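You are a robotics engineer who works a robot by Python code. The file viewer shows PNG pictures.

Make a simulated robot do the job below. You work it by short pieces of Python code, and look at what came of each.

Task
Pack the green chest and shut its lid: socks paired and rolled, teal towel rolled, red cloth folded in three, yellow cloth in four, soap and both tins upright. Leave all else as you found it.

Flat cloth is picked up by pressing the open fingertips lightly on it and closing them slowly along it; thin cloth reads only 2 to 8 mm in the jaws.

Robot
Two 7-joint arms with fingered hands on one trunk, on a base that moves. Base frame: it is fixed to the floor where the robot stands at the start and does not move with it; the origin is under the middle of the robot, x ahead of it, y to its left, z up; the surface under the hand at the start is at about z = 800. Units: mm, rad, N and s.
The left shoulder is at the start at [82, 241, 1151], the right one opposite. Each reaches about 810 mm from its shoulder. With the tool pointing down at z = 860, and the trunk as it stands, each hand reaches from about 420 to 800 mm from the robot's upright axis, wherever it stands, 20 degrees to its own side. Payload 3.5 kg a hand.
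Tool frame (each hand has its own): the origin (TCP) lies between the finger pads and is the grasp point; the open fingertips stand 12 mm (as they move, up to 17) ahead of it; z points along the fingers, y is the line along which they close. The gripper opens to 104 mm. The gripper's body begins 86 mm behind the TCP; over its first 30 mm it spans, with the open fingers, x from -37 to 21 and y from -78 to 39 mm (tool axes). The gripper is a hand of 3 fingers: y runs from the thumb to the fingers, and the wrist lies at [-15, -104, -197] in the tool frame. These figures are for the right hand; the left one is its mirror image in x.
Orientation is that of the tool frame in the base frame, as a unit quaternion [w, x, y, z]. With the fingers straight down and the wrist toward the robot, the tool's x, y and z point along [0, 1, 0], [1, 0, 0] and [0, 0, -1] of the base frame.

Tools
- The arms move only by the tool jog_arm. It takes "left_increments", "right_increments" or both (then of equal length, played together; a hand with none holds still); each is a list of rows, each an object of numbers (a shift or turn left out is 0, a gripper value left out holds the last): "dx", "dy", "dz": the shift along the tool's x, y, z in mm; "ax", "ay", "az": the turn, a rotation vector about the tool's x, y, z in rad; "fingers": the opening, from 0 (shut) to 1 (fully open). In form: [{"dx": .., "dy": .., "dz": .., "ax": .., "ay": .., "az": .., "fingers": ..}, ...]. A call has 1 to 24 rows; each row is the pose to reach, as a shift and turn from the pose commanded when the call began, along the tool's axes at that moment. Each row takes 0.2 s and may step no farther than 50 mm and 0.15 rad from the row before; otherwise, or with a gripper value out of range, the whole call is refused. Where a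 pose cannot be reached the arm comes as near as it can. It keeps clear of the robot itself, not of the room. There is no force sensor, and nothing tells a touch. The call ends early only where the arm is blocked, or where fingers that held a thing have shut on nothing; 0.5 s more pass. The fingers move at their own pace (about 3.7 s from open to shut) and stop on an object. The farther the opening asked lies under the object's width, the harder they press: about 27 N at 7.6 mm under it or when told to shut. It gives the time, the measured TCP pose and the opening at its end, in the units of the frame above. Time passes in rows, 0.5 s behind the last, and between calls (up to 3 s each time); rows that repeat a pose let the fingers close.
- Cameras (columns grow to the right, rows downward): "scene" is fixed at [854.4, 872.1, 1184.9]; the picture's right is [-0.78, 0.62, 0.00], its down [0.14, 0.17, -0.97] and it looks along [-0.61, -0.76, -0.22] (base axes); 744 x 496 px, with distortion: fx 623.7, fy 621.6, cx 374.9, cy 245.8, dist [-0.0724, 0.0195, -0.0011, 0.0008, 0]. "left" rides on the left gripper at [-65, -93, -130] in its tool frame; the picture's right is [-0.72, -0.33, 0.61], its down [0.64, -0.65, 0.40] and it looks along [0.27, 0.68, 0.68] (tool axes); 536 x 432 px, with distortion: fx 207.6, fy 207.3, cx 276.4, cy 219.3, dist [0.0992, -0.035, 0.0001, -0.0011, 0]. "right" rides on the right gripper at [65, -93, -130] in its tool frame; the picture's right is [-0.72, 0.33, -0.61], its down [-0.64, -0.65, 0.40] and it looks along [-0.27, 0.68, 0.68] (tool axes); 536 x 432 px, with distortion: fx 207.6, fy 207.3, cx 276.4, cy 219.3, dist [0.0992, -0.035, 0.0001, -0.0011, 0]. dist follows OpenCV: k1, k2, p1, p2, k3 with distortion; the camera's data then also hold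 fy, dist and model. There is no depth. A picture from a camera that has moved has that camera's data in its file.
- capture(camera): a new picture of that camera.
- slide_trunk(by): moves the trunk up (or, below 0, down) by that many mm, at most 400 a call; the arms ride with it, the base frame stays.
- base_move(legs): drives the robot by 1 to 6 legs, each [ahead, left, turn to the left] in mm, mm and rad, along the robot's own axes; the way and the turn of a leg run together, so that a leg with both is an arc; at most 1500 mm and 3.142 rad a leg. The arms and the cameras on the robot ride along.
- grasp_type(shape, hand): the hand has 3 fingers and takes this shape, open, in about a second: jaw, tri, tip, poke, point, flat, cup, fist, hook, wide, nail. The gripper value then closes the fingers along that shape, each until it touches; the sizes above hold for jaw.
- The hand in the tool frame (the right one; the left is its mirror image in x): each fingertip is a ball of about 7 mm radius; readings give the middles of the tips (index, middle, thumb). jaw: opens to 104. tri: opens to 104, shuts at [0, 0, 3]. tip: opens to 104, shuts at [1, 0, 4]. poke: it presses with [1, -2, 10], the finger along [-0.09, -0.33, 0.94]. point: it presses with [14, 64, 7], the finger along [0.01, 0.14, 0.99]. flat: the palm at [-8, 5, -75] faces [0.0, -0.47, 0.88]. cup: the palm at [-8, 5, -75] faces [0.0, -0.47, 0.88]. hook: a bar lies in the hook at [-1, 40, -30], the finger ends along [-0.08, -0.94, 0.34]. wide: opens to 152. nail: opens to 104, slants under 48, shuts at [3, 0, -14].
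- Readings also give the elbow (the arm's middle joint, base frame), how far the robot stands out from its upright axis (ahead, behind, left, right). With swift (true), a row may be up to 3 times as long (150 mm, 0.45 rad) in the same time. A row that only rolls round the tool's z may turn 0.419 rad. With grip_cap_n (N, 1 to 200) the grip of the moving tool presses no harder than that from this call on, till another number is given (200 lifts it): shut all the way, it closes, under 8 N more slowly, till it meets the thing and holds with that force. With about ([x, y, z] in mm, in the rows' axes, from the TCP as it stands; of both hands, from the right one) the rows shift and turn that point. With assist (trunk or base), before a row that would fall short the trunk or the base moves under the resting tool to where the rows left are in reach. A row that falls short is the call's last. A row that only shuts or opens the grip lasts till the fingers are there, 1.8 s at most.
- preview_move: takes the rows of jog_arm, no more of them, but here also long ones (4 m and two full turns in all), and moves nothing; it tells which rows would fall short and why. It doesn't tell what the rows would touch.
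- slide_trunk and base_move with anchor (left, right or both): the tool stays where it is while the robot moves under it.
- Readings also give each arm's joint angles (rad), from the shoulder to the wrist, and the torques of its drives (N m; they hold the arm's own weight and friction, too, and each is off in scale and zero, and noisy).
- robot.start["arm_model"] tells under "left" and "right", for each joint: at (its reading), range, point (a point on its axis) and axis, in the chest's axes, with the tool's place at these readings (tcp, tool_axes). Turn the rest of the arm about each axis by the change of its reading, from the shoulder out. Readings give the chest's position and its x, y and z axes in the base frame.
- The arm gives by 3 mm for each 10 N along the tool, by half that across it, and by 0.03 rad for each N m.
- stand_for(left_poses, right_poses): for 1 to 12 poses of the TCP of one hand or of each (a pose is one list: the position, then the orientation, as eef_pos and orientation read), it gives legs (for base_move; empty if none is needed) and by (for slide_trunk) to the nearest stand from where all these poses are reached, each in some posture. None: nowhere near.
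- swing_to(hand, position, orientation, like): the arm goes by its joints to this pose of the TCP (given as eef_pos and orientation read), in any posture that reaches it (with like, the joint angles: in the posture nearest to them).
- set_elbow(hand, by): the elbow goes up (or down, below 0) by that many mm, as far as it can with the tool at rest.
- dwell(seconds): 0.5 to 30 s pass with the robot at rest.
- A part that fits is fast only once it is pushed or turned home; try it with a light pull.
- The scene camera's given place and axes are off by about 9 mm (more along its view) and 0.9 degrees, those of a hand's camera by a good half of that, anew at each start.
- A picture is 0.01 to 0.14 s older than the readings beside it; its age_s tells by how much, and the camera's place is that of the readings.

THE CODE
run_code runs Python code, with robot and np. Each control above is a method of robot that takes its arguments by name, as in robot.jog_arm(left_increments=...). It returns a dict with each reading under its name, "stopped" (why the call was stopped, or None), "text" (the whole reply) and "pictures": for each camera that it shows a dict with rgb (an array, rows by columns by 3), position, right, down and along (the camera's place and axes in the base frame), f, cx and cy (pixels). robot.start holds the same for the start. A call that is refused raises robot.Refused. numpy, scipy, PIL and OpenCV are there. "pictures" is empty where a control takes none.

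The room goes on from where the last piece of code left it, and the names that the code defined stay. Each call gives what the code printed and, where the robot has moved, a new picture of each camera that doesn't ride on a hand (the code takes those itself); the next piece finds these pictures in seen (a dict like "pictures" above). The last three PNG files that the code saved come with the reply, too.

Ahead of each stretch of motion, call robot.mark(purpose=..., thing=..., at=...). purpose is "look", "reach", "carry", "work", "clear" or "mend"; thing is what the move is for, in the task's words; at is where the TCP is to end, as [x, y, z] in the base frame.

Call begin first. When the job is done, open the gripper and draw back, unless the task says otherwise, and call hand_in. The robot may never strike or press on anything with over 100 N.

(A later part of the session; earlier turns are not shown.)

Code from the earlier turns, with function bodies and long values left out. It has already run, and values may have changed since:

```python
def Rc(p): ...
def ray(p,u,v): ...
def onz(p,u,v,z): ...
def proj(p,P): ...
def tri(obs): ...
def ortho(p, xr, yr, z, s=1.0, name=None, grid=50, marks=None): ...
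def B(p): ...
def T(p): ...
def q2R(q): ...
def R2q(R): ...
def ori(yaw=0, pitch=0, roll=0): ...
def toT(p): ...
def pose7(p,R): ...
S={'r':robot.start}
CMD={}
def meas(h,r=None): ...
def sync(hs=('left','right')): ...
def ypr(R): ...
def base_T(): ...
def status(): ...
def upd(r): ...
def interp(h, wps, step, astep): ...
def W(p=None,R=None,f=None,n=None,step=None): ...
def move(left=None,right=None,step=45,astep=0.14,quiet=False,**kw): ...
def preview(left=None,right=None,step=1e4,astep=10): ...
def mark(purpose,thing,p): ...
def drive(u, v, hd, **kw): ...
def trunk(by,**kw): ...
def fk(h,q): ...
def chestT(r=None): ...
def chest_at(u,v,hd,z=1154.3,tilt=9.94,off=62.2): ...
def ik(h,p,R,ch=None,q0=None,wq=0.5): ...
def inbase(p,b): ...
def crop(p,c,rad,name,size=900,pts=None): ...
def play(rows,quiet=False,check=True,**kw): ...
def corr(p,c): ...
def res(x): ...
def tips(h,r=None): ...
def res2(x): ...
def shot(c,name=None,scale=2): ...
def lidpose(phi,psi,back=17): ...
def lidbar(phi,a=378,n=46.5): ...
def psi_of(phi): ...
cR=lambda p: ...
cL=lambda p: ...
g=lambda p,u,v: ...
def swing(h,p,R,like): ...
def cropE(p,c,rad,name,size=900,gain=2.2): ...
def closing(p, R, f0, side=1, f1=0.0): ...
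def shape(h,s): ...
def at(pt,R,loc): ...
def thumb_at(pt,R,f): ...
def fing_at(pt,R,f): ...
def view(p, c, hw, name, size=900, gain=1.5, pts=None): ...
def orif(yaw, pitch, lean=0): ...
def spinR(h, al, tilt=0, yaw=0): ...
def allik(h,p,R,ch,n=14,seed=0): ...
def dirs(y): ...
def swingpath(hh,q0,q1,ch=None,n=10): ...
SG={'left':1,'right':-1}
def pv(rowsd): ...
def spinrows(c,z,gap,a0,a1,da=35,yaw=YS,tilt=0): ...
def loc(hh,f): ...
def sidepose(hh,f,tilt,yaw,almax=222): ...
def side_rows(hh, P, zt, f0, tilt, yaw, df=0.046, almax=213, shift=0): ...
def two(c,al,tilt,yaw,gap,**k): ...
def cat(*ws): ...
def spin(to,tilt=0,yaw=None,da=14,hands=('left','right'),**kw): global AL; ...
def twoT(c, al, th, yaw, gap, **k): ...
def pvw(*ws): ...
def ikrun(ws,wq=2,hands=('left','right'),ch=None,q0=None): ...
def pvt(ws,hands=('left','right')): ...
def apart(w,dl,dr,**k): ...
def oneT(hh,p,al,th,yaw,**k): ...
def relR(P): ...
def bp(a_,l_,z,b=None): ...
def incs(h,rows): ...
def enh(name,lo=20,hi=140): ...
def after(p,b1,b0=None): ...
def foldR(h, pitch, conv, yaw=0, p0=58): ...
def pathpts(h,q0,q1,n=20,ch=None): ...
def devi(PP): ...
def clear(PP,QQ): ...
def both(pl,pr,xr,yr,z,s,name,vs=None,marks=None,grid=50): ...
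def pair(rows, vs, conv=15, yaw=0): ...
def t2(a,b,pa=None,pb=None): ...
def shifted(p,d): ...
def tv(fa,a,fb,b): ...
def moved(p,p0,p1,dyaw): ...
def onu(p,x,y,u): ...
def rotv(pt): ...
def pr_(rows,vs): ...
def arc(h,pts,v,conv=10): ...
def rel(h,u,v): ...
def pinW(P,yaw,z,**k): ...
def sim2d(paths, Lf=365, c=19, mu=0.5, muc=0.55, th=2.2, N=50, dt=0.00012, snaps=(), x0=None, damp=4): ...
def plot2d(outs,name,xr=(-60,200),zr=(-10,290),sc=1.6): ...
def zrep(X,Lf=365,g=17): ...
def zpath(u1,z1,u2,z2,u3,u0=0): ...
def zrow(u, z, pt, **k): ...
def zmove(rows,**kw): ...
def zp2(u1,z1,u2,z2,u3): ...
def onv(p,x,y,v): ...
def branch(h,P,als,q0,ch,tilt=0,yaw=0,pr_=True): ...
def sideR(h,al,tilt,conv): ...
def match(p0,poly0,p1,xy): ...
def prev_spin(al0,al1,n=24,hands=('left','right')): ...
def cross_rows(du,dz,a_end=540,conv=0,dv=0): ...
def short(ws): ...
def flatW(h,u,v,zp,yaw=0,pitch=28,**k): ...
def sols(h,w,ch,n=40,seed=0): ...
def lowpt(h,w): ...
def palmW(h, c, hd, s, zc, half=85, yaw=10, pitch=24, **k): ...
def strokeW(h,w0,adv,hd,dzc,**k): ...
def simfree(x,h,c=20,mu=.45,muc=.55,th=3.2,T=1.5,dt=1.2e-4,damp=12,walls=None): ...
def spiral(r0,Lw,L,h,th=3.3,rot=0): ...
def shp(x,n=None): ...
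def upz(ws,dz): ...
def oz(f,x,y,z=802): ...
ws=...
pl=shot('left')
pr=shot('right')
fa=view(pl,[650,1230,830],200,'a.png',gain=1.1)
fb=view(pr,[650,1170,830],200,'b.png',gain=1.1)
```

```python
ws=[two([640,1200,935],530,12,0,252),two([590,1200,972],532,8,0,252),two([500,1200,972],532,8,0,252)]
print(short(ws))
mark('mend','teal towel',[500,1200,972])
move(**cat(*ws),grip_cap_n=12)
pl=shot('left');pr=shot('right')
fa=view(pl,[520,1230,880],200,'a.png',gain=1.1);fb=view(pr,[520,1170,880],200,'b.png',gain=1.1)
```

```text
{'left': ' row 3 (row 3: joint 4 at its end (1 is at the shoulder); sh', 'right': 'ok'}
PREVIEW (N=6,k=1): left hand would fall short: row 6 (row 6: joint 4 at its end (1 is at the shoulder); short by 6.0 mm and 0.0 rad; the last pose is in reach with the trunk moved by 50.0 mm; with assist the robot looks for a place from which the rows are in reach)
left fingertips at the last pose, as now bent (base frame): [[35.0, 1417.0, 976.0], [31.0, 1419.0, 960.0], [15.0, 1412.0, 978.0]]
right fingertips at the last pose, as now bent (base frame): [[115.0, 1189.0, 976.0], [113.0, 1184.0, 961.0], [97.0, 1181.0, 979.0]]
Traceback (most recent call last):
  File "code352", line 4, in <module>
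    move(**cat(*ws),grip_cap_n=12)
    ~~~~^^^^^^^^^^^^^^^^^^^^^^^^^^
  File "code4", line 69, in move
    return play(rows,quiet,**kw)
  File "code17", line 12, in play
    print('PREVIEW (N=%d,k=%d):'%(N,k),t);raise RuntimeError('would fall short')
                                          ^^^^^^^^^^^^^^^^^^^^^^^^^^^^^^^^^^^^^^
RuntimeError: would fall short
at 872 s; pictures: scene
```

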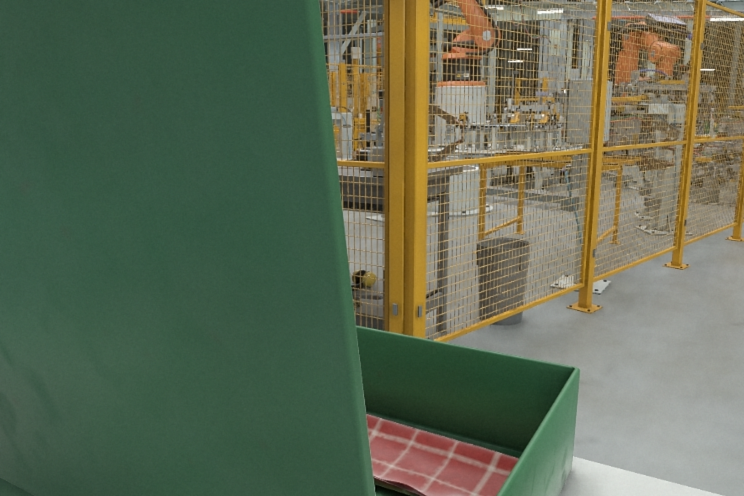

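```python
ws=[two([640,1200,935],530,12,0,252),two([590,1200,970],532,8,0,252),two([520,1200,968],532,8,0,252)]
print(short(ws))
mark('mend','teal towel',[520,1200,968])
move(**cat(*ws),grip_cap_n=12)
pl=shot('left');pr=shot('right')
fa=view(pl,[540,1230,880],200,'a.png',gain=1.1);fb=view(pr,[540,1170,880],200,'b.png',gain=1.1)
```

```text
{'left': 'ok', 'right': 'ok'}
t 874.0 stopped None base [ 163.1 1199.9   -0.3] chest [ 224. 1202. 1159.] trunk [-253.0, 501.0]
  left [ 520.1 1326.5  968.2] [  1.5  -8.  -81.7] w 11.7 err [0.1 0.5 0.2] elb [ 270. 1738. 1098.] q [ 0.24  1.44 -0.8   2.47 -1.28 -0.19 -2.47]
  right [ 520.6 1073.8  968.7] [-1.2 -8.1 81.9] w 5.1 err [ 0.6 -0.2  0.7] elb [ 256.  667. 1086.] q [ 0.02  1.4  -0.53  2.46 -1.29 -0.11 -2.47]
at 874 s; pictures: scene, a.png, b.png
```

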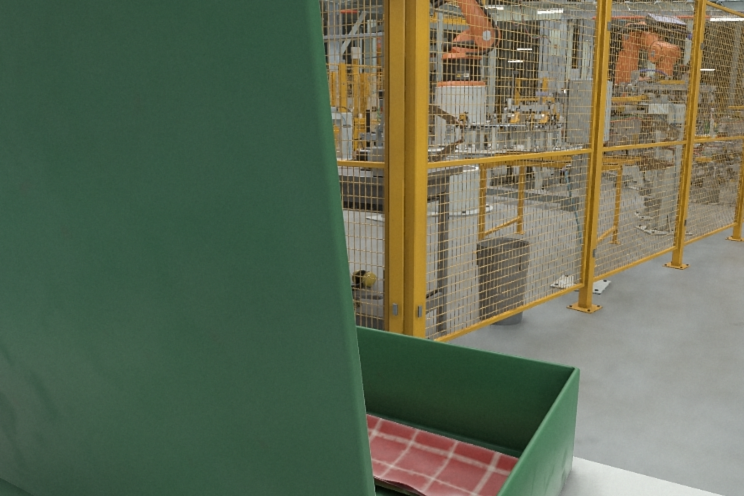

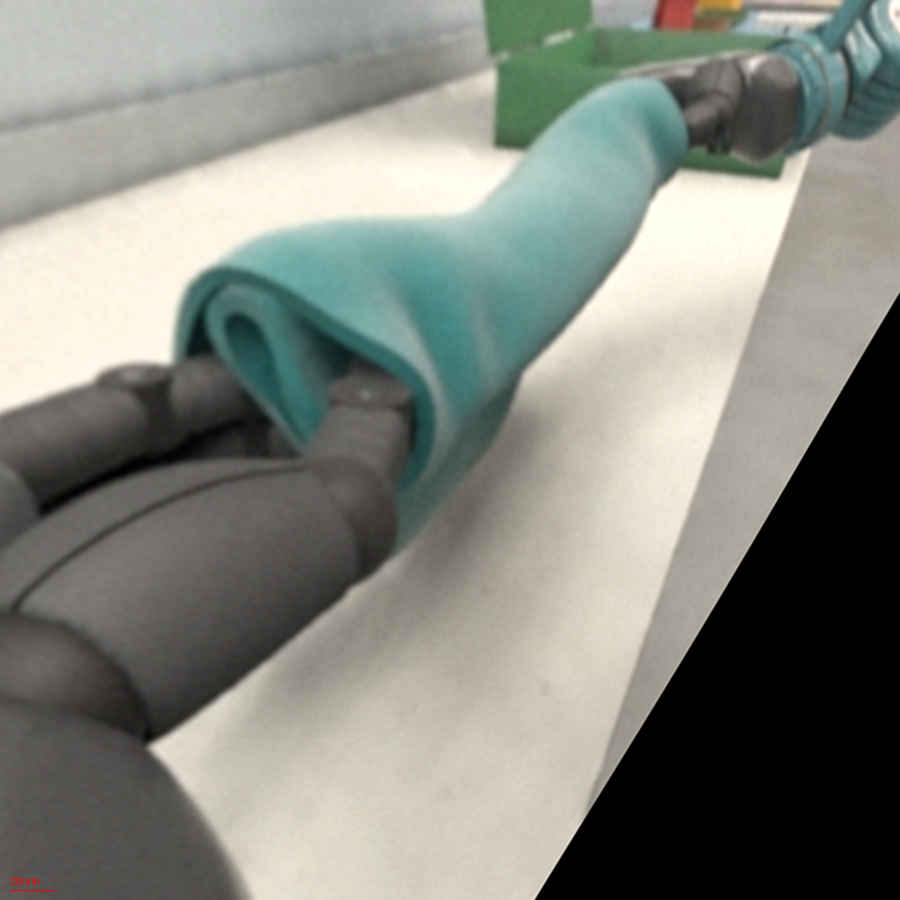

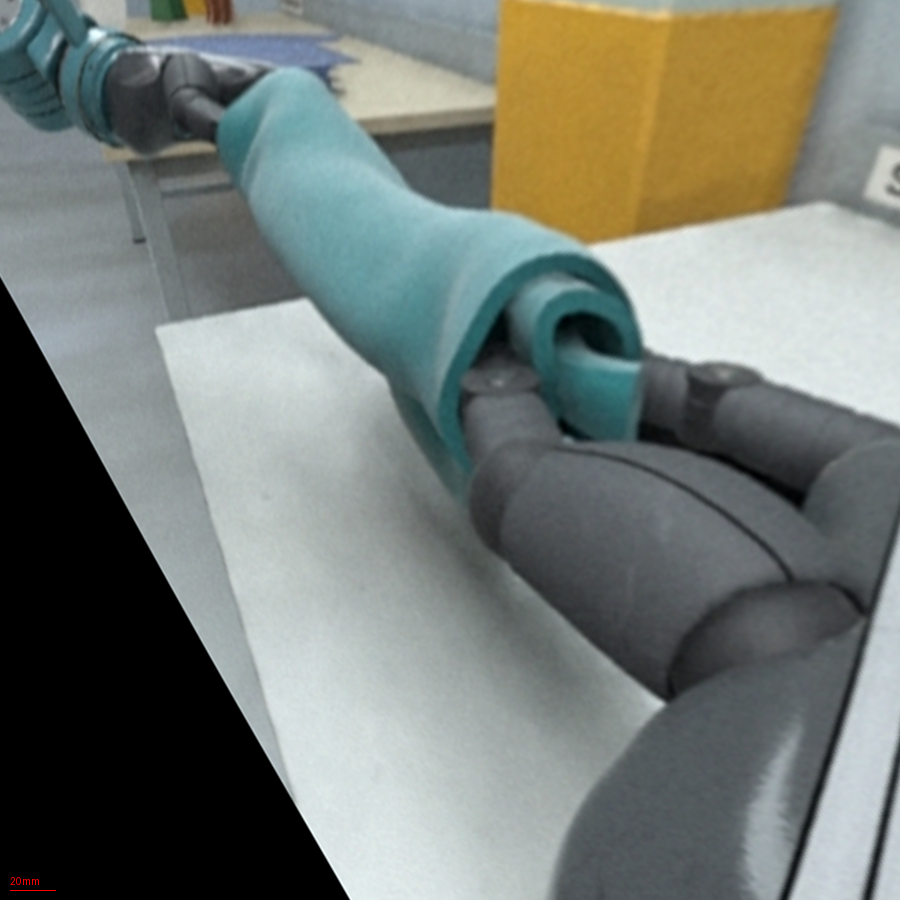

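```python
mark('mend','teal towel',[350,1200,880])
b=base_T();drive(b[0]-170,b[1],b[2])
p=meas('left')[0];print(p)
u0=(CMD['left'][0][0]+CMD['right'][0][0])/2;v0=(CMD['left'][0][1]+CMD['right'][0][1])/2;print(u0,v0)
ws=[two([u0,v0,920],530,12,0,252),two([u0+5,v0,875],528,16,0,252)]
print(short(ws))
move(**cat(*ws),grip_cap_n=12)
pl=shot('left');pr=shot('right')
fa=view(pl,[u0+20,1230,820],200,'a.png',gain=1.1);fb=view(pr,[u0+20,1170,820],200,'b.png',gain=1.1)
```

```text
t 875.9 stopped None base [  -6.7 1201.7   -0.2] chest [  56. 1201. 1159.] trunk [-253.0, 501.0]
  left [ 352.5 1325.7  968.3] [  1.3  -8.1 -81.7] w 11.7 err [0. 0. 0.] elb [ 103. 1738. 1098.] q [ 0.25  1.44 -0.8   2.47 -1.28 -0.19 -2.46]
  right [ 352.4 1073.2  968.8] [-1.2 -8.1 81.9] w 5.1 err [0. 0. 0.] elb [  88.  666. 1085.] q [ 0.02  1.4  -0.53  2.46 -1.29 -0.11 -2.47]
[ 352.49371332 1325.66957877  968.3       ]
352.4272572332184 1199.4288342203013
{'left': 'ok', 'right': 'ok'}
t 878.0 stopped None base [  -7.3 1201.7   -0.2] chest [  55. 1201. 1159.] trunk [-253.0, 501.0]
  left [ 357.8 1325.1  874.5] [  3.1 -11.4 -73.8] w 11.7 err [ 0.4 -0.3 -0.5] elb [ 116. 1726. 1057.] q [ 0.42  1.3  -1.1   2.29 -0.96 -0.17 -2.92]
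  right [ 357.1 1074.2  874.4] [ -3.  -11.5  74. ] w 5.1 err [-0.4  0.7 -0.6] elb [ 109.  677. 1054.] q [ 0.37  1.29 -1.04  2.28 -0.97 -0.14 -2.93]
at 878 s; pictures: scene, a.png, b.png
```

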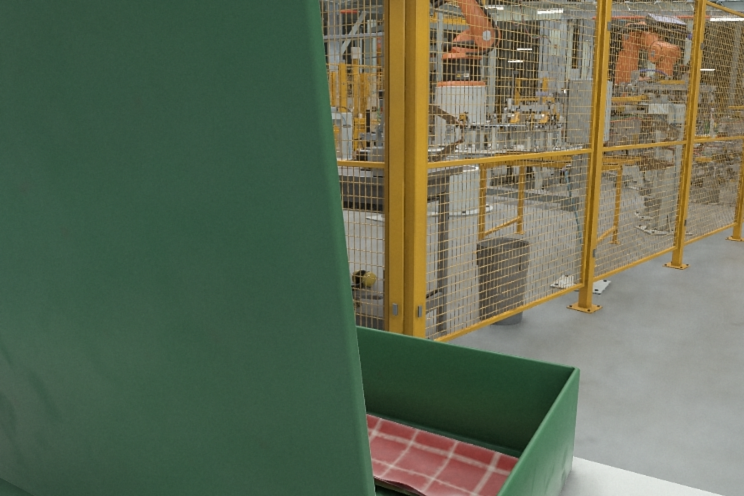

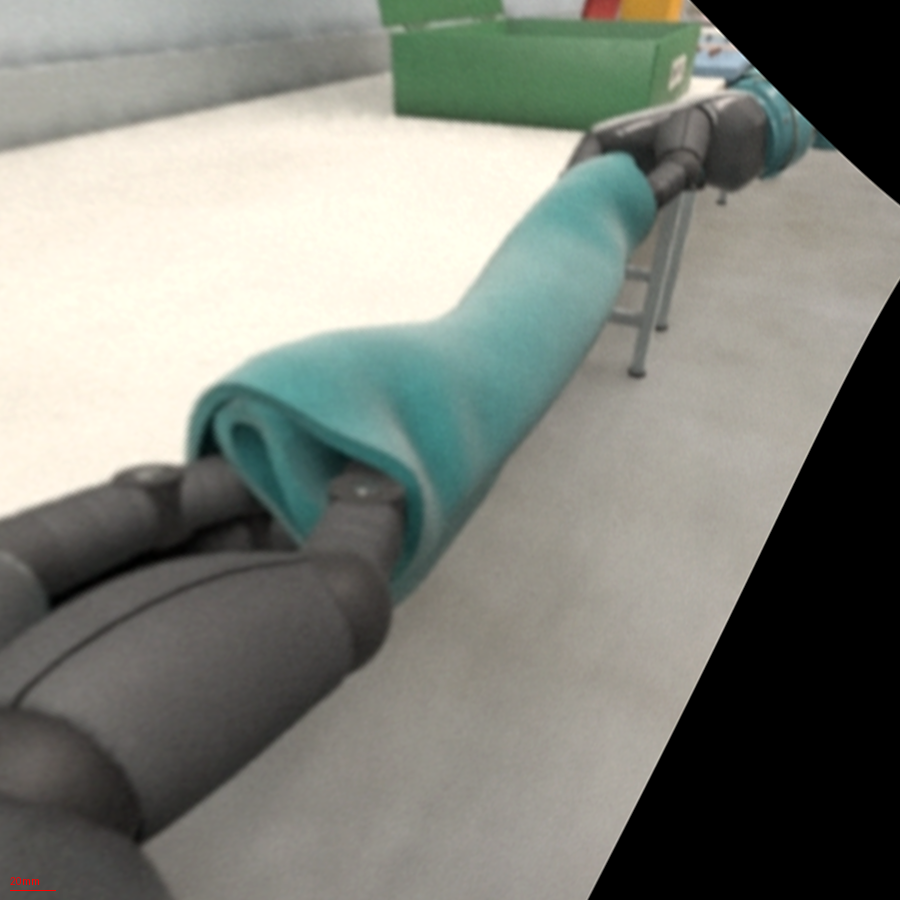

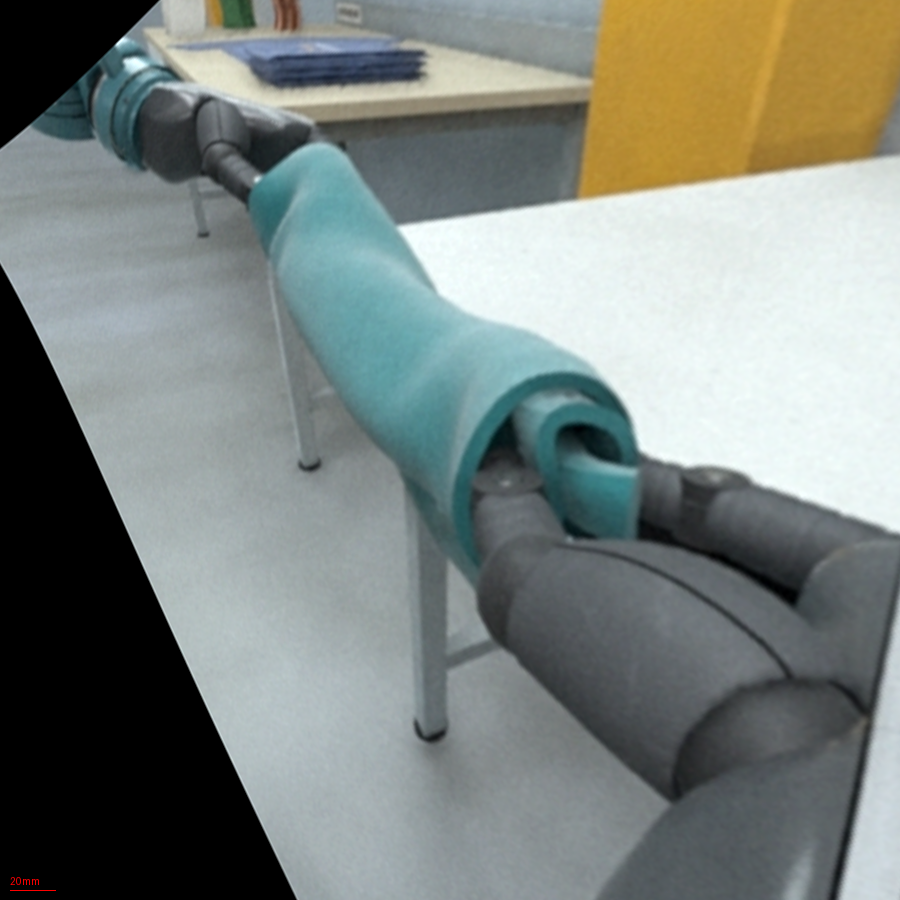

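```python
mark('carry','teal towel',[605,1200,830])
b=base_T();drive(b[0]+160,b[1],b[2])
u0=(CMD['left'][0][0]+CMD['right'][0][0])/2;v0=(CMD['left'][0][1]+CMD['right'][0][1])/2;print(u0,v0)
ws=[two([565,v0,858],527,18,0,252,step=30),two([605,v0,831],526,20,0,252,step=25)]
print(short(ws),[lowpt(h,ws[-1][h]) for h in SG])
move(**cat(*ws),grip_cap_n=12)
pl=shot('left');pr=shot('right')
fa=view(pl,[590,1230,810],200,'a.png',gain=1.1);fb=view(pr,[590,1170,810],200,'b.png',gain=1.1)
```

```text
t 879.9 stopped None base [ 150.1 1198.9   -0.2] chest [ 213. 1202. 1159.] trunk [-253.0, 501.0]
  left [ 515.3 1325.8  874.4] [  3.2 -11.5 -73.8] w 11.7 err [0. 0. 0.] elb [ 274. 1725. 1057.] q [ 0.42  1.3  -1.1   2.29 -0.96 -0.17 -2.92]
  right [ 514.8 1074.8  874.6] [ -3.4 -11.7  73.7] w 5.1 err [0. 0. 0.] elb [ 269.  677. 1056.] q [ 0.41  1.3  -1.08  2.29 -0.93 -0.16 -2.96]
515.0352003942404 1200.2987887833865
{'left': 'ok', 'right': 'ok'} [np.float64(810.0), np.float64(810.0)]
t 881.4 stopped None base [ 150.6 1199.    -0.2] chest [ 213. 1201. 1160.] trunk [-253.0, 501.0]
  left [ 605.4 1326.   831.3] [  4.7 -13.2 -69.6] w 11.7 err [ 0.4 -0.3  0.3] elb [ 348. 1699. 1045.] q [ 0.96  1.11 -1.53  1.96 -0.89 -0.11 -2.85]
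  right [ 605.5 1074.6  831.6] [ -4.8 -13.1  69.4] w 5.1 err [0.5 0.3 0.6] elb [ 346.  703. 1045.] q [ 0.96  1.11 -1.53  1.96 -0.86 -0.1  -2.88]
at 881 s; pictures: scene, a.png, b.png
```

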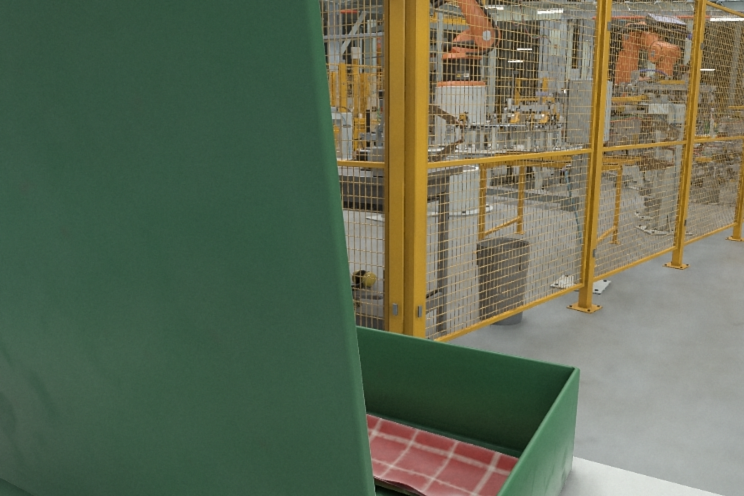

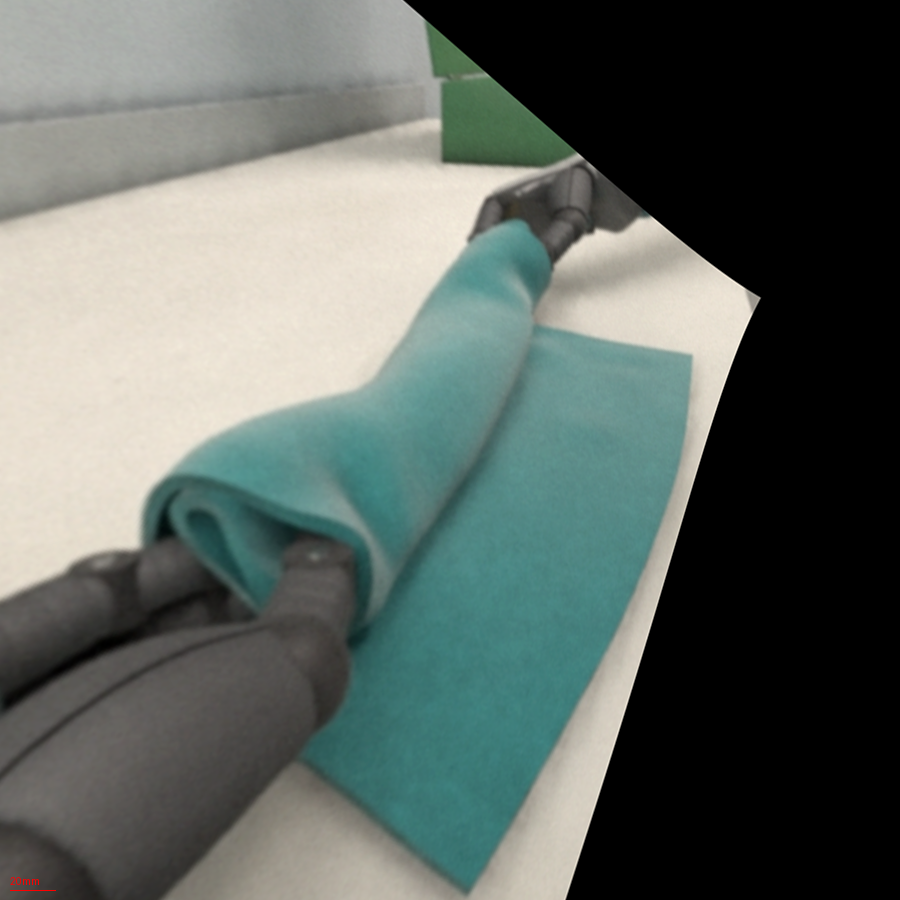

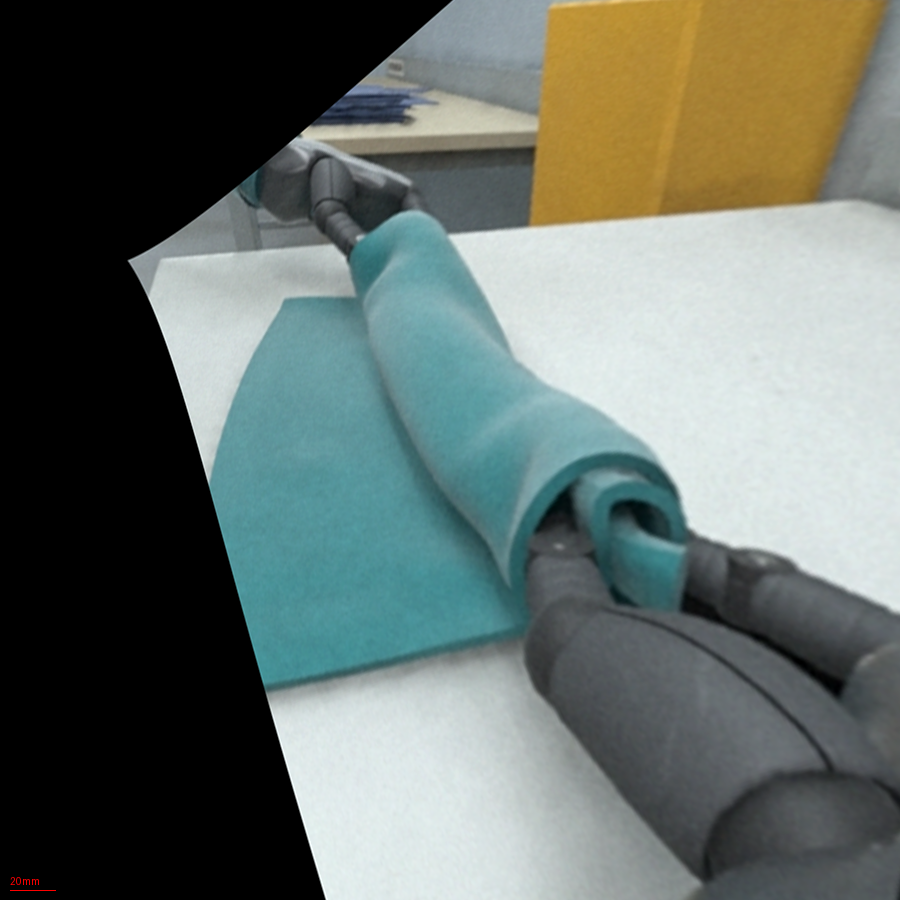

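```python
print('L',oz(fa,468,893,803),oz(fb,285,299,803),'R',oz(fa,692,355,803),'mid',oz(fa,645,570,803),oz(fb,215,470,803),'R edge',oz(fb,270,686,803),oz(fb,520,632,803),'L edge',oz(fa,305,762,803))
both(pl,pr,(430,700),(1000,1420),803,2,'c.png')
```

```text
L [ 536. 1376.  803.] [ 533. 1393.  803.] R [ 484. 1079.  803.] mid [ 504. 1267.  803.] [ 489. 1196.  803.] R edge [ 507. 1082.  803.] [ 585. 1077.  803.] L edge [ 584. 1363.  803.]
at 881 s; pictures: c.png
```

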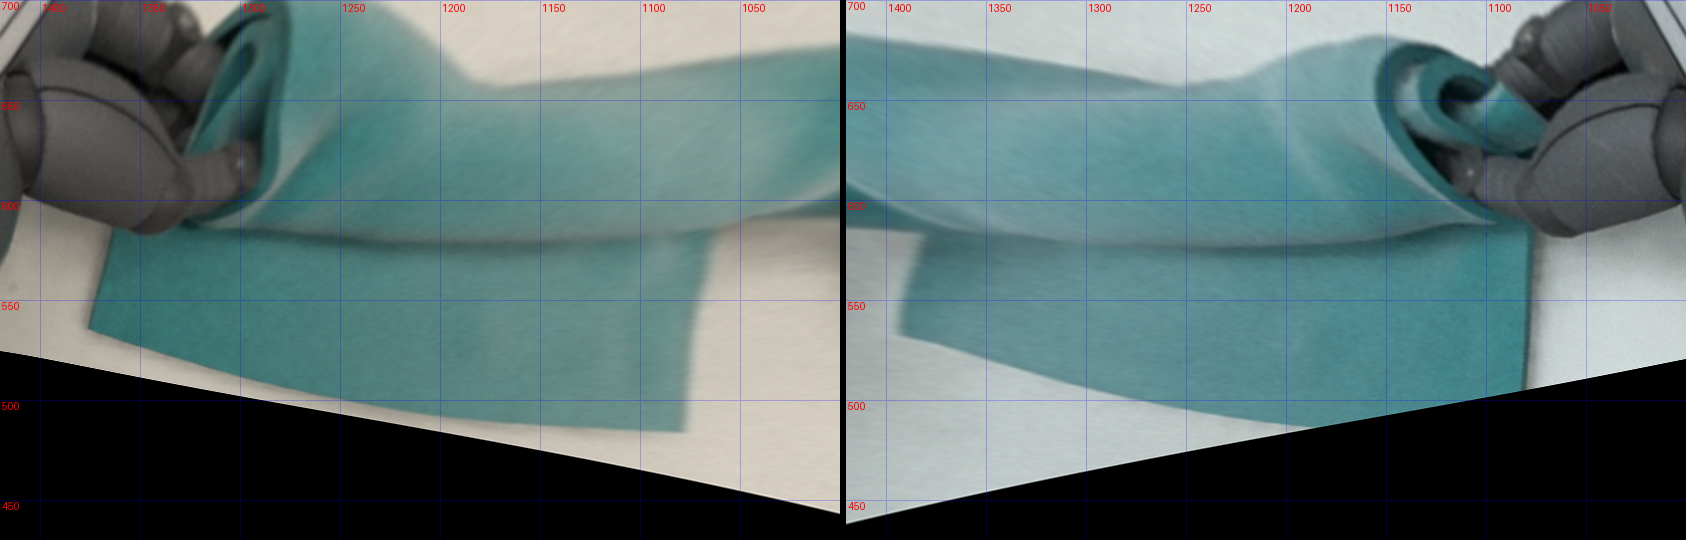

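```python
mark('clear','teal towel',[600,1030,850])
p,R=CMD['right']
move(right=[W(p,R,f=0.14,n=2),W(p-R[:,2]*22,R,n=2),W(p-R[:,2]*48,R,n=2)],grip_cap_n=12)
pl=shot('left');pr=shot('right')
fa=view(pl,[590,1230,810],200,'a.png',gain=1.1);fb=view(pr,[590,1130,810],150,'b.png',gain=1.1)
```

```text
t 884.3 stopped None base [ 150.6 1199.    -0.2] chest [ 214. 1201. 1159.] trunk [-253.0, 501.0]
  left [ 605.4 1326.   831.3] [  4.7 -13.3 -69.5] w 11.7 err [ 0.4 -0.3  0.3] elb [ 349. 1699. 1045.] q [ 0.97  1.12 -1.54  1.97 -0.88 -0.11 -2.85]
  right [ 604.2 1030.2  847.5] [ -4.8 -13.   69.3] w 13.7 err [-0.8  1.   0.1] elb [ 301.  689. 1041.] q [ 0.61  1.2  -1.07  1.97 -1.09  0.11 -2.7 ]
at 884 s; pictures: scene, a.png, b.png
```

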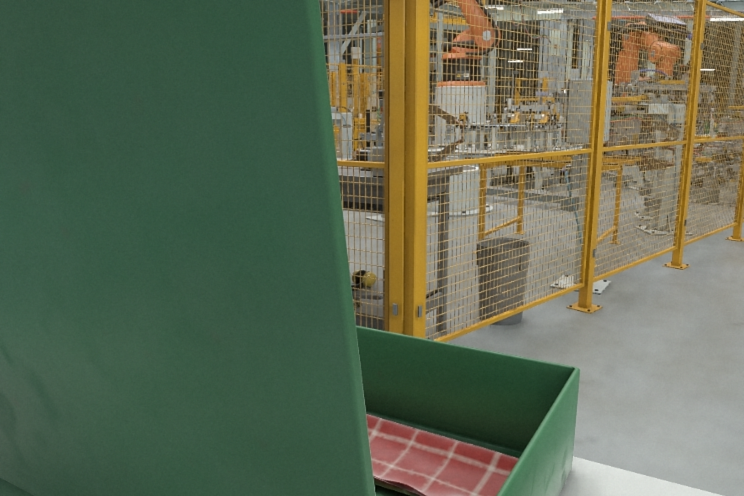

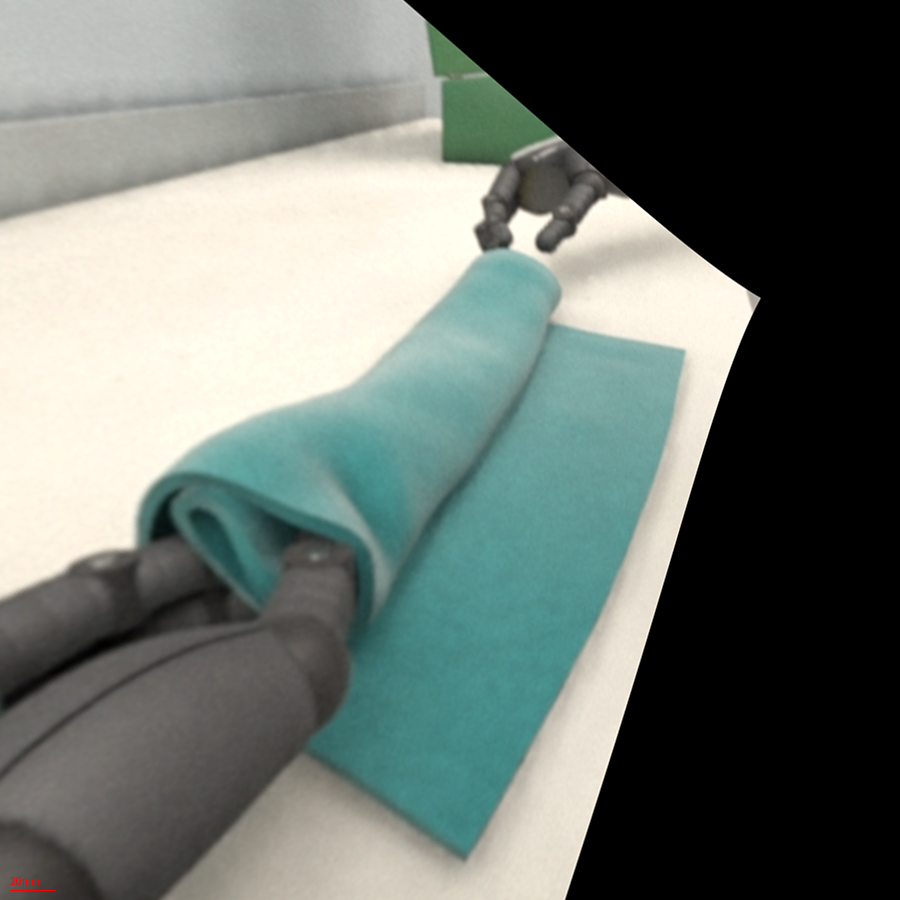

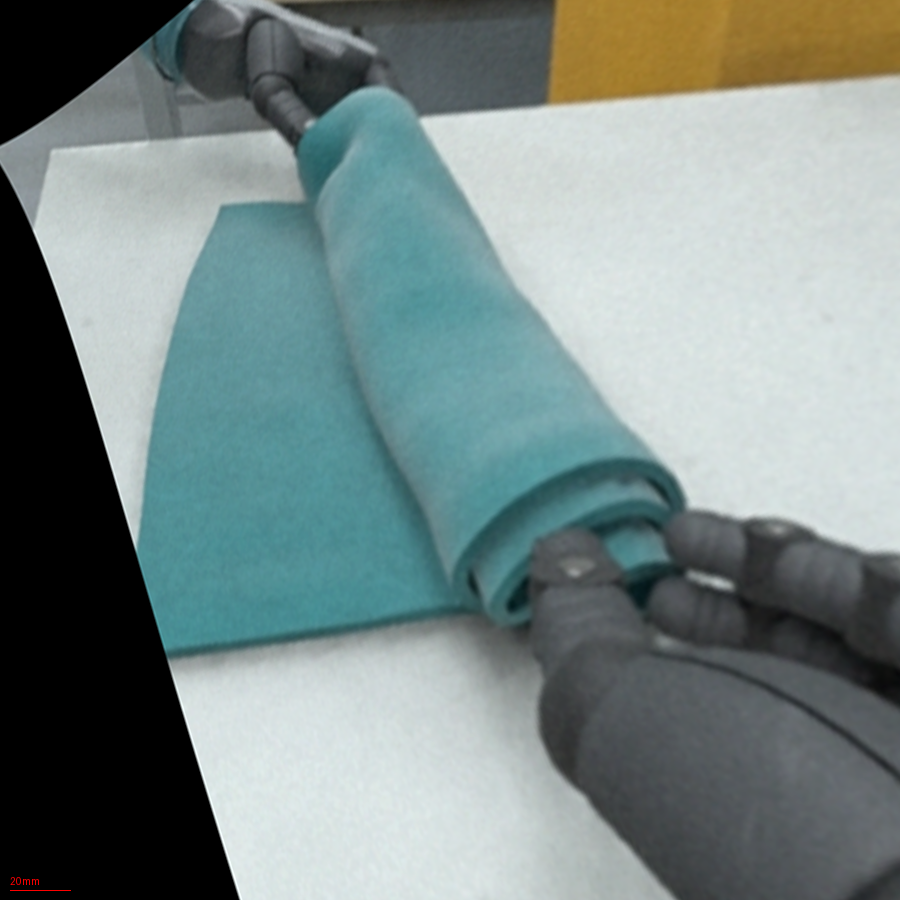

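```python
mark('clear','teal towel',[600,1380,950])
p,R=CMD['left']
up=two([600,1200,950],515,35,0,370)
print(pvt([up]))
move(left=[W(p,R,f=0.2,n=2),W(p-R[:,2]*22,R,n=2),W(p-R[:,2]*50,R,n=2)],grip_cap_n=12)
pl=shot('left');pr=shot('right')
fa=view(pl,[590,1280,810],150,'a.png',gain=1.1);fb=view(pr,[590,1130,810],150,'b.png',gain=1.1)
```

```text
left hand would fall short: row 1 (row 1: joint 3, 7 at its end (1 is at the shoulder); short by 57.0 mm and 0
t 887.2 stopped None base [ 150.6 1199.    -0.2] chest [ 213. 1201. 1159.] trunk [-253.0, 501.0]
  left [ 604.1 1371.7  848.1] [  4.6 -13.1 -69.6] w 21.4 err [-0.9 -1.6 -0. ] elb [ 301. 1714. 1041.] q [ 0.59  1.2  -1.04  1.97 -1.07  0.11 -2.72]
  right [ 604.4 1030.2  847.6] [ -4.8 -13.   69.3] w 13.7 err [-0.6  1.   0.2] elb [ 301.  689. 1041.] q [ 0.61  1.2  -1.07  1.96 -1.09  0.11 -2.7 ]
at 887 s; pictures: scene, a.png, b.png
```

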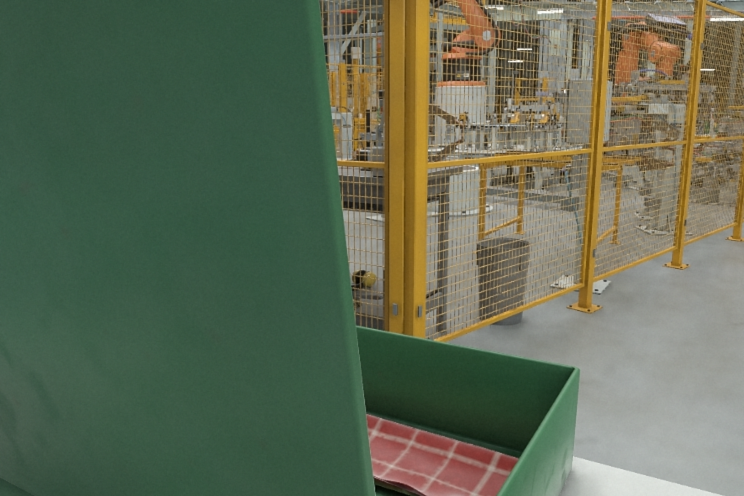

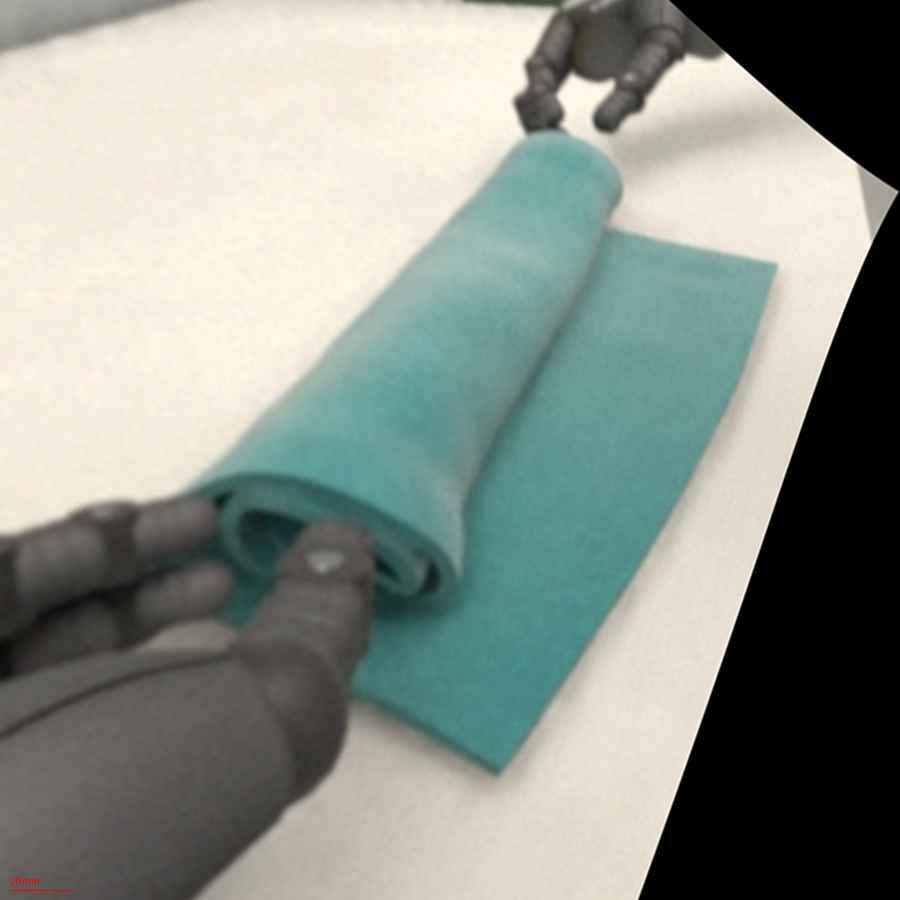

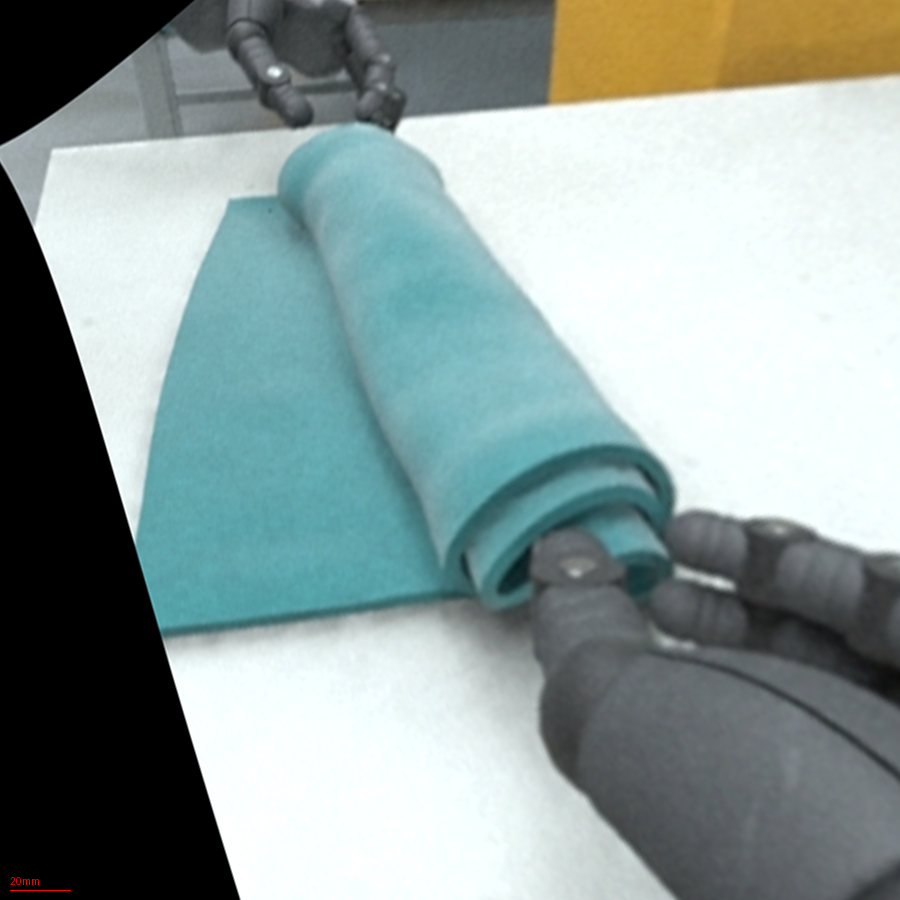

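```python
for u,al,tl,z in [(600,515,25,930),(620,512,30,940),(630,505,30,950),(640,500,35,950)]:
    up=two([u,1200,z],al,tl,0,380);print(u,al,tl,short([up]))
    for hh in SG:
        q,e,pts=ik(hh,up[hh]['p'],up[hh]['R'],None,None,wq=2)
        for pt,zz,dv in [(28,900,115),(0,900,115),(-30,900,115),(-50,900,110)]:
            R=foldR(hh,pt,15);P=np.array([605,1215+SG[hh]*dv,zz])
            q1,e1,_=ik(hh,P,R,None,[1.49,0.69,-1.67,1.6,0.24,-0.52,1.3] if pt>10 else [1.4,0.6,-1.5,1.6,1.2,-1.1,1.0])
            c,C=chestT();pp=np.array([C@fk(hh,q+(q1-q)*t)[0]+c for t in np.linspace(0,1,21)])
            d=pp[-1]-pp[0];d/=np.linalg.norm(d);w=pp-pp[0];tt=np.clip(w@d,0,np.linalg.norm(pp[-1]-pp[0]));dev=np.linalg.norm(w-tt[:,None]*d,axis=1).max()
            if hh=='left':print('  ',hh,pt,q1.round(2),round(e1,1),'dev',dev.round(),'zmin',pp[:,2].min().round(),'vmin',pp[:,1].min().round())
```

```text
600 515 25 {'left': 'ok', 'right': 'ok'}
   left 28 [ 1.21  0.99 -1.65  2.49 -0.18 -1.25  1.65] 0.0 dev 140.0 zmin 900.0 vmin 1329.0
   left 0 [ 1.35  0.94 -1.41  2.33  0.72 -1.22  1.39] 0.0 dev 179.0 zmin 900.0 vmin 1330.0
   left -30 [ 1.51  0.8  -1.43  1.9   1.43 -1.31  1.1 ] 0.0 dev 208.0 zmin 894.0 vmin 1330.0
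   left -50 [ 1.49  0.63 -1.39  1.54  1.7  -1.53  0.94] 0.0 dev 242.0 zmin 856.0 vmin 1325.0
620 512 30 {'left': 'ok', 'right': 'ok'}
   left 28 [ 1.21  0.99 -1.65  2.49 -0.18 -1.25  1.65] 0.0 dev 153.0 zmin 900.0 vmin 1303.0
   left 0 [ 1.35  0.94 -1.41  2.33  0.72 -1.22  1.39] 0.0 dev 186.0 zmin 900.0 vmin 1318.0
   left -30 [ 1.51  0.8  -1.43  1.9   1.43 -1.31  1.1 ] 0.0 dev 208.0 zmin 898.0 vmin 1330.0
   left -50 [ 1.49  0.63 -1.39  1.54  1.7  -1.53  0.94] 0.0 dev 232.0 zmin 867.0 vmin 1325.0
630 505 30 {'left': 'ok', 'right': 'ok'}
   left 28 [ 1.21  0.99 -1.65  2.49 -0.18 -1.25  1.65] 0.0 dev 154.0 zmin 900.0 vmin 1290.0
   left 0 [ 1.35  0.94 -1.41  2.33  0.72 -1.22  1.39] 0.0 dev 188.0 zmin 900.0 vmin 1304.0
   left -30 [ 1.51  0.8  -1.43  1.9   1.43 -1.31  1.1 ] 0.0 dev 208.0 zmin 900.0 vmin 1320.0
   left -50 [ 1.49  0.63 -1.39  1.54  1.7  -1.53  0.94] 0.0 dev 229.0 zmin 875.0 vmin 1325.0
640 500 35 {'left': 'ok', 'right': 'ok'}
   left 28 [ 1.21  0.99 -1.65  2.49 -0.18 -1.25  1.65] 0.0 dev 171.0 zmin 900.0 vmin 1266.0
   left 0 [ 1.35  0.94 -1.41  2.33  0.72 -1.22  1.39] 0.0 dev 204.0 zmin 900.0 vmin 1278.0
   left -30 [ 1.51  0.8  -1.43  1.9   1.43 -1.31  1.1 ] 0.0 dev 219.0 zmin 900.0 vmin 1292.0
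   left -50 [ 1.49  0.63 -1.39  1.54  1.7  -1.53  0.94] 0.0 dev 234.0 zmin 880.0 vmin 1303.0
at 887 s; pictures: scene
```

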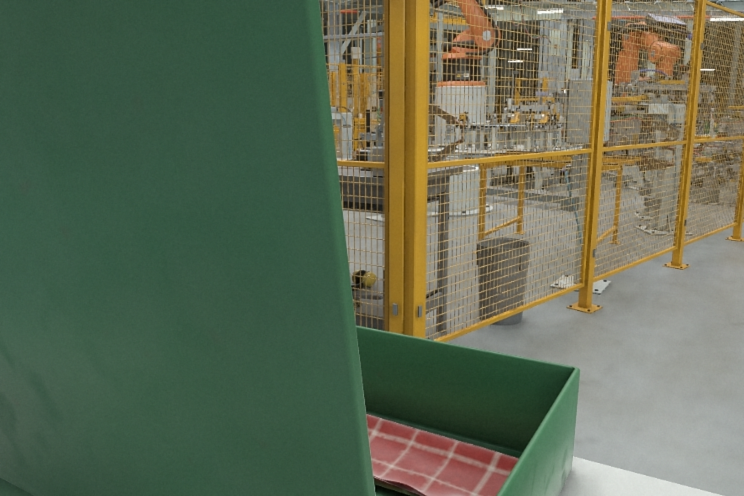

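```python
up=two([600,1200,930],515,25,0,380,f=0.45)
G={hh:(np.array([605,1215+SG[hh]*115,915.]),foldR(hh,-5,15)) for hh in SG};LK=[1.35,0.94,-1.41,2.33,0.8,-1.22,1.35]
for hh in SG:
    q,e,pts=ik(hh,up[hh]['p'],up[hh]['R'],None,None,wq=2);q1,e1,_=ik(hh,*G[hh],None,LK)
    PP=pathpts(hh,q,q1);print(hh,q1.round(2),devi(PP).round(),'zmin',PP[:,:,2].min(0).round(),'v inner',(SG[hh]*(PP[:,:,1]-1210)).min(0).round(),'umin',PP[:,:,0].min(0).round())
move(**cat(up))
```

```text
left [ 1.41  0.93 -1.37  2.28  0.9  -1.26  1.34] 194.0 zmin [ 915.  987.  907.  918.  972. 1041. 1064. 1071.] v inner [120.  99. 109. 128. 142. 192. 324. 455.] umin [600. 517. 654. 546. 600. 499. 394. 290.]
right [ 1.42  0.82 -1.38  2.25  0.87 -1.31  1.39] 197.0 zmin [ 915.  986.  907.  919.  972. 1041. 1061. 1064.] v inner [110.  88.  99. 118. 132. 182. 317. 451.] umin [600. 518. 654. 546. 600. 499. 393. 288.]
t 889.7 stopped None base [ 150.6 1199.    -0.2] chest [ 213. 1201. 1159.] trunk [-253.0, 501.0]
  left [ 598.8 1389.   929.4] [ 11.1 -22.3 -62.6] w 46.0 err [-1.2 -1.  -0.6] elb [ 281. 1729. 1072.] q [ 0.42  1.31 -0.56  2.22 -1.84  0.54 -1.65]
  right [ 599.7 1010.5  930. ] [-11.2 -22.3  62.6] w 45.2 err [-0.3  0.5 -0. ] elb [ 280.  673. 1076.] q [ 0.47  1.32 -0.61  2.21 -1.82  0.52 -1.67]
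at 890 s; pictures: scene
```

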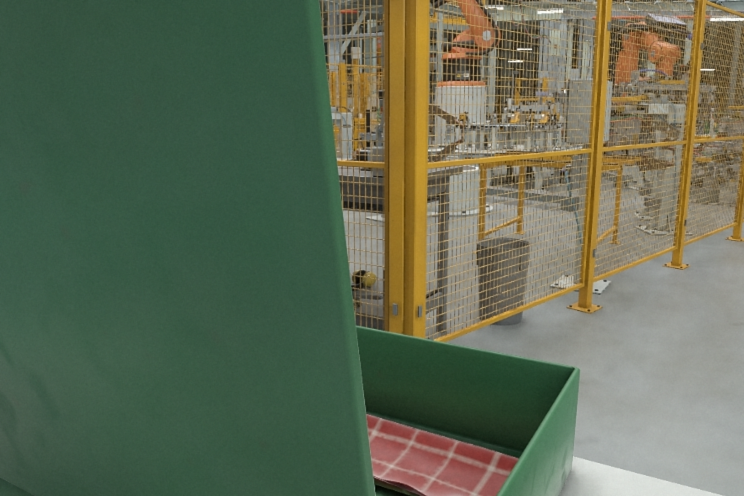

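```python
ok=True
for hh in SG:
    for pt in (-5,5,15,25):
        R=foldR(hh,pt,15);q1,e1,_=ik(hh,G[hh][0],R,None,LK);PP=pathpts(hh,S['r'][hh+'_joint angles'],q1)
        print(hh,pt,q1.round(2),round(e1,1),devi(PP).round(),'zmin',PP[:,:,2].min(0).round(),'v inner',(SG[hh]*(PP[:,:,1]-1210)).min(0).round())
```

```text
left -5 [ 1.41  0.93 -1.37  2.28  0.9  -1.25  1.34] 0.0 200.0 zmin [ 915.  990.  906.  919.  972. 1041. 1053. 1053.] v inner [120.  99. 102. 128. 140. 192. 324. 455.]
left 5 [ 1.34  0.96 -1.39  2.39  0.62 -1.25  1.42] 0.0 190.0 zmin [ 915.  985.  906.  909.  972. 1041. 1053. 1053.] v inner [120.  99.  93. 128. 137. 192. 327. 462.]
left 15 [ 1.24  0.98 -1.42  2.47  0.32 -1.25  1.49] 0.0 179.0 zmin [ 915.  973.  906.  899.  972. 1040. 1049. 1050.] v inner [120.  99.  83. 128. 133. 192. 329. 466.]
left 25 [ 0.92  0.96 -1.22  2.49  0.01 -1.24  1.39] 4.9 164.0 zmin [ 913.  953.  906.  887.  972. 1031. 1029. 1019.] v inner [119.  99.  88. 128. 139. 192. 328. 463.]
right -5 [ 1.42  0.82 -1.38  2.25  0.87 -1.31  1.39] 0.0 202.0 zmin [ 915.  988.  907.  919.  973. 1041. 1051. 1048.] v inner [110.  88.  95. 118. 131. 182. 316. 451.]
right 5 [ 1.35  0.84 -1.41  2.36  0.6  -1.32  1.46] 0.0 194.0 zmin [ 915.  984.  907.  909.  973. 1041. 1049. 1046.] v inner [110.  88.  91. 118. 130. 182. 319. 456.]
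right 15 [ 1.26  0.86 -1.44  2.44  0.3  -1.34  1.51] 0.0 183.0 zmin [ 915.  973.  907.  899.  973. 1040. 1044. 1040.] v inner [110.  88.  88. 118. 129. 182. 321. 460.]
right 25 [ 1.15  0.87 -1.48  2.48 -0.02 -1.35  1.53] 0.0 168.0 zmin [ 915.  956.  907.  889.  973. 1031. 1033. 1031.] v inner [110.  88.  84. 118. 127. 182. 322. 461.]
at 890 s; pictures: none, as the robot has not moved
```

```python
mark('reach','teal towel',[605,1215,915])
for hh in SG: swing(hh,G[hh][0],foldR(hh,10,15),[1.3,0.9,-1.4,2.4,0.45,-1.28,1.45])
pl=shot('left','l.png');pr=shot('right','r.png')
both(pl,pr,(450,700),(1010,1420),815,2,'c.png')
```

```text
goal [ 1.29  0.97 -1.4   2.43  0.47 -1.25  1.45] 0.0 path [[632.0, 1336.0, 1067.0], [685.0, 1357.0, 1086.0], [683.0, 1346.0, 1003.0]]
t 893.5 stopped None base [ 150.6 1199.    -0.2] chest [ 214. 1201. 1159.] trunk [-253.0, 501.0]
  left [ 604.7 1329.5  914.8] [ -8.2  10.8 -11.3] w 46.4 err [0. 0. 0.] elb [ 409. 1673. 1069.] q [ 1.24  0.97 -1.35  2.44  0.47 -1.26  1.43]
  right [ 599.7 1010.7  929.6] [-11.1 -22.2  62.6] w 45.2 err [-0.3  0.7 -0.4] elb [ 280.  673. 1075.] q [ 0.47  1.32 -0.61  2.21 -1.81  0.52 -1.67]
goal [ 1.3   0.85 -1.41  2.41  0.45 -1.33  1.48] 0.0 path [[638.0, 1066.0, 1071.0], [692.0, 1050.0, 1087.0], [687.0, 1075.0, 1002.0]]
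t 897.3 stopped None base [ 150.6 1199.    -0.2] chest [ 214. 1201. 1158.] trunk [-253.0, 501.0]
  left [ 604.9 1329.6  915. ] [ -8.3  10.9 -11.2] w 46.4 err [0.2 0.2 0.2] elb [ 409. 1673. 1068.] q [ 1.25  0.97 -1.35  2.44  0.48 -1.26  1.42]
  right [ 604.5 1100.6  914.4] [ 8.  10.9 11.3] w 45.2 err [0. 0. 0.] elb [ 430.  754. 1054.] q [ 1.24  0.84 -1.35  2.41  0.45 -1.36  1.45]
at 897 s; pictures: scene, l.png, r.png, c.png
```

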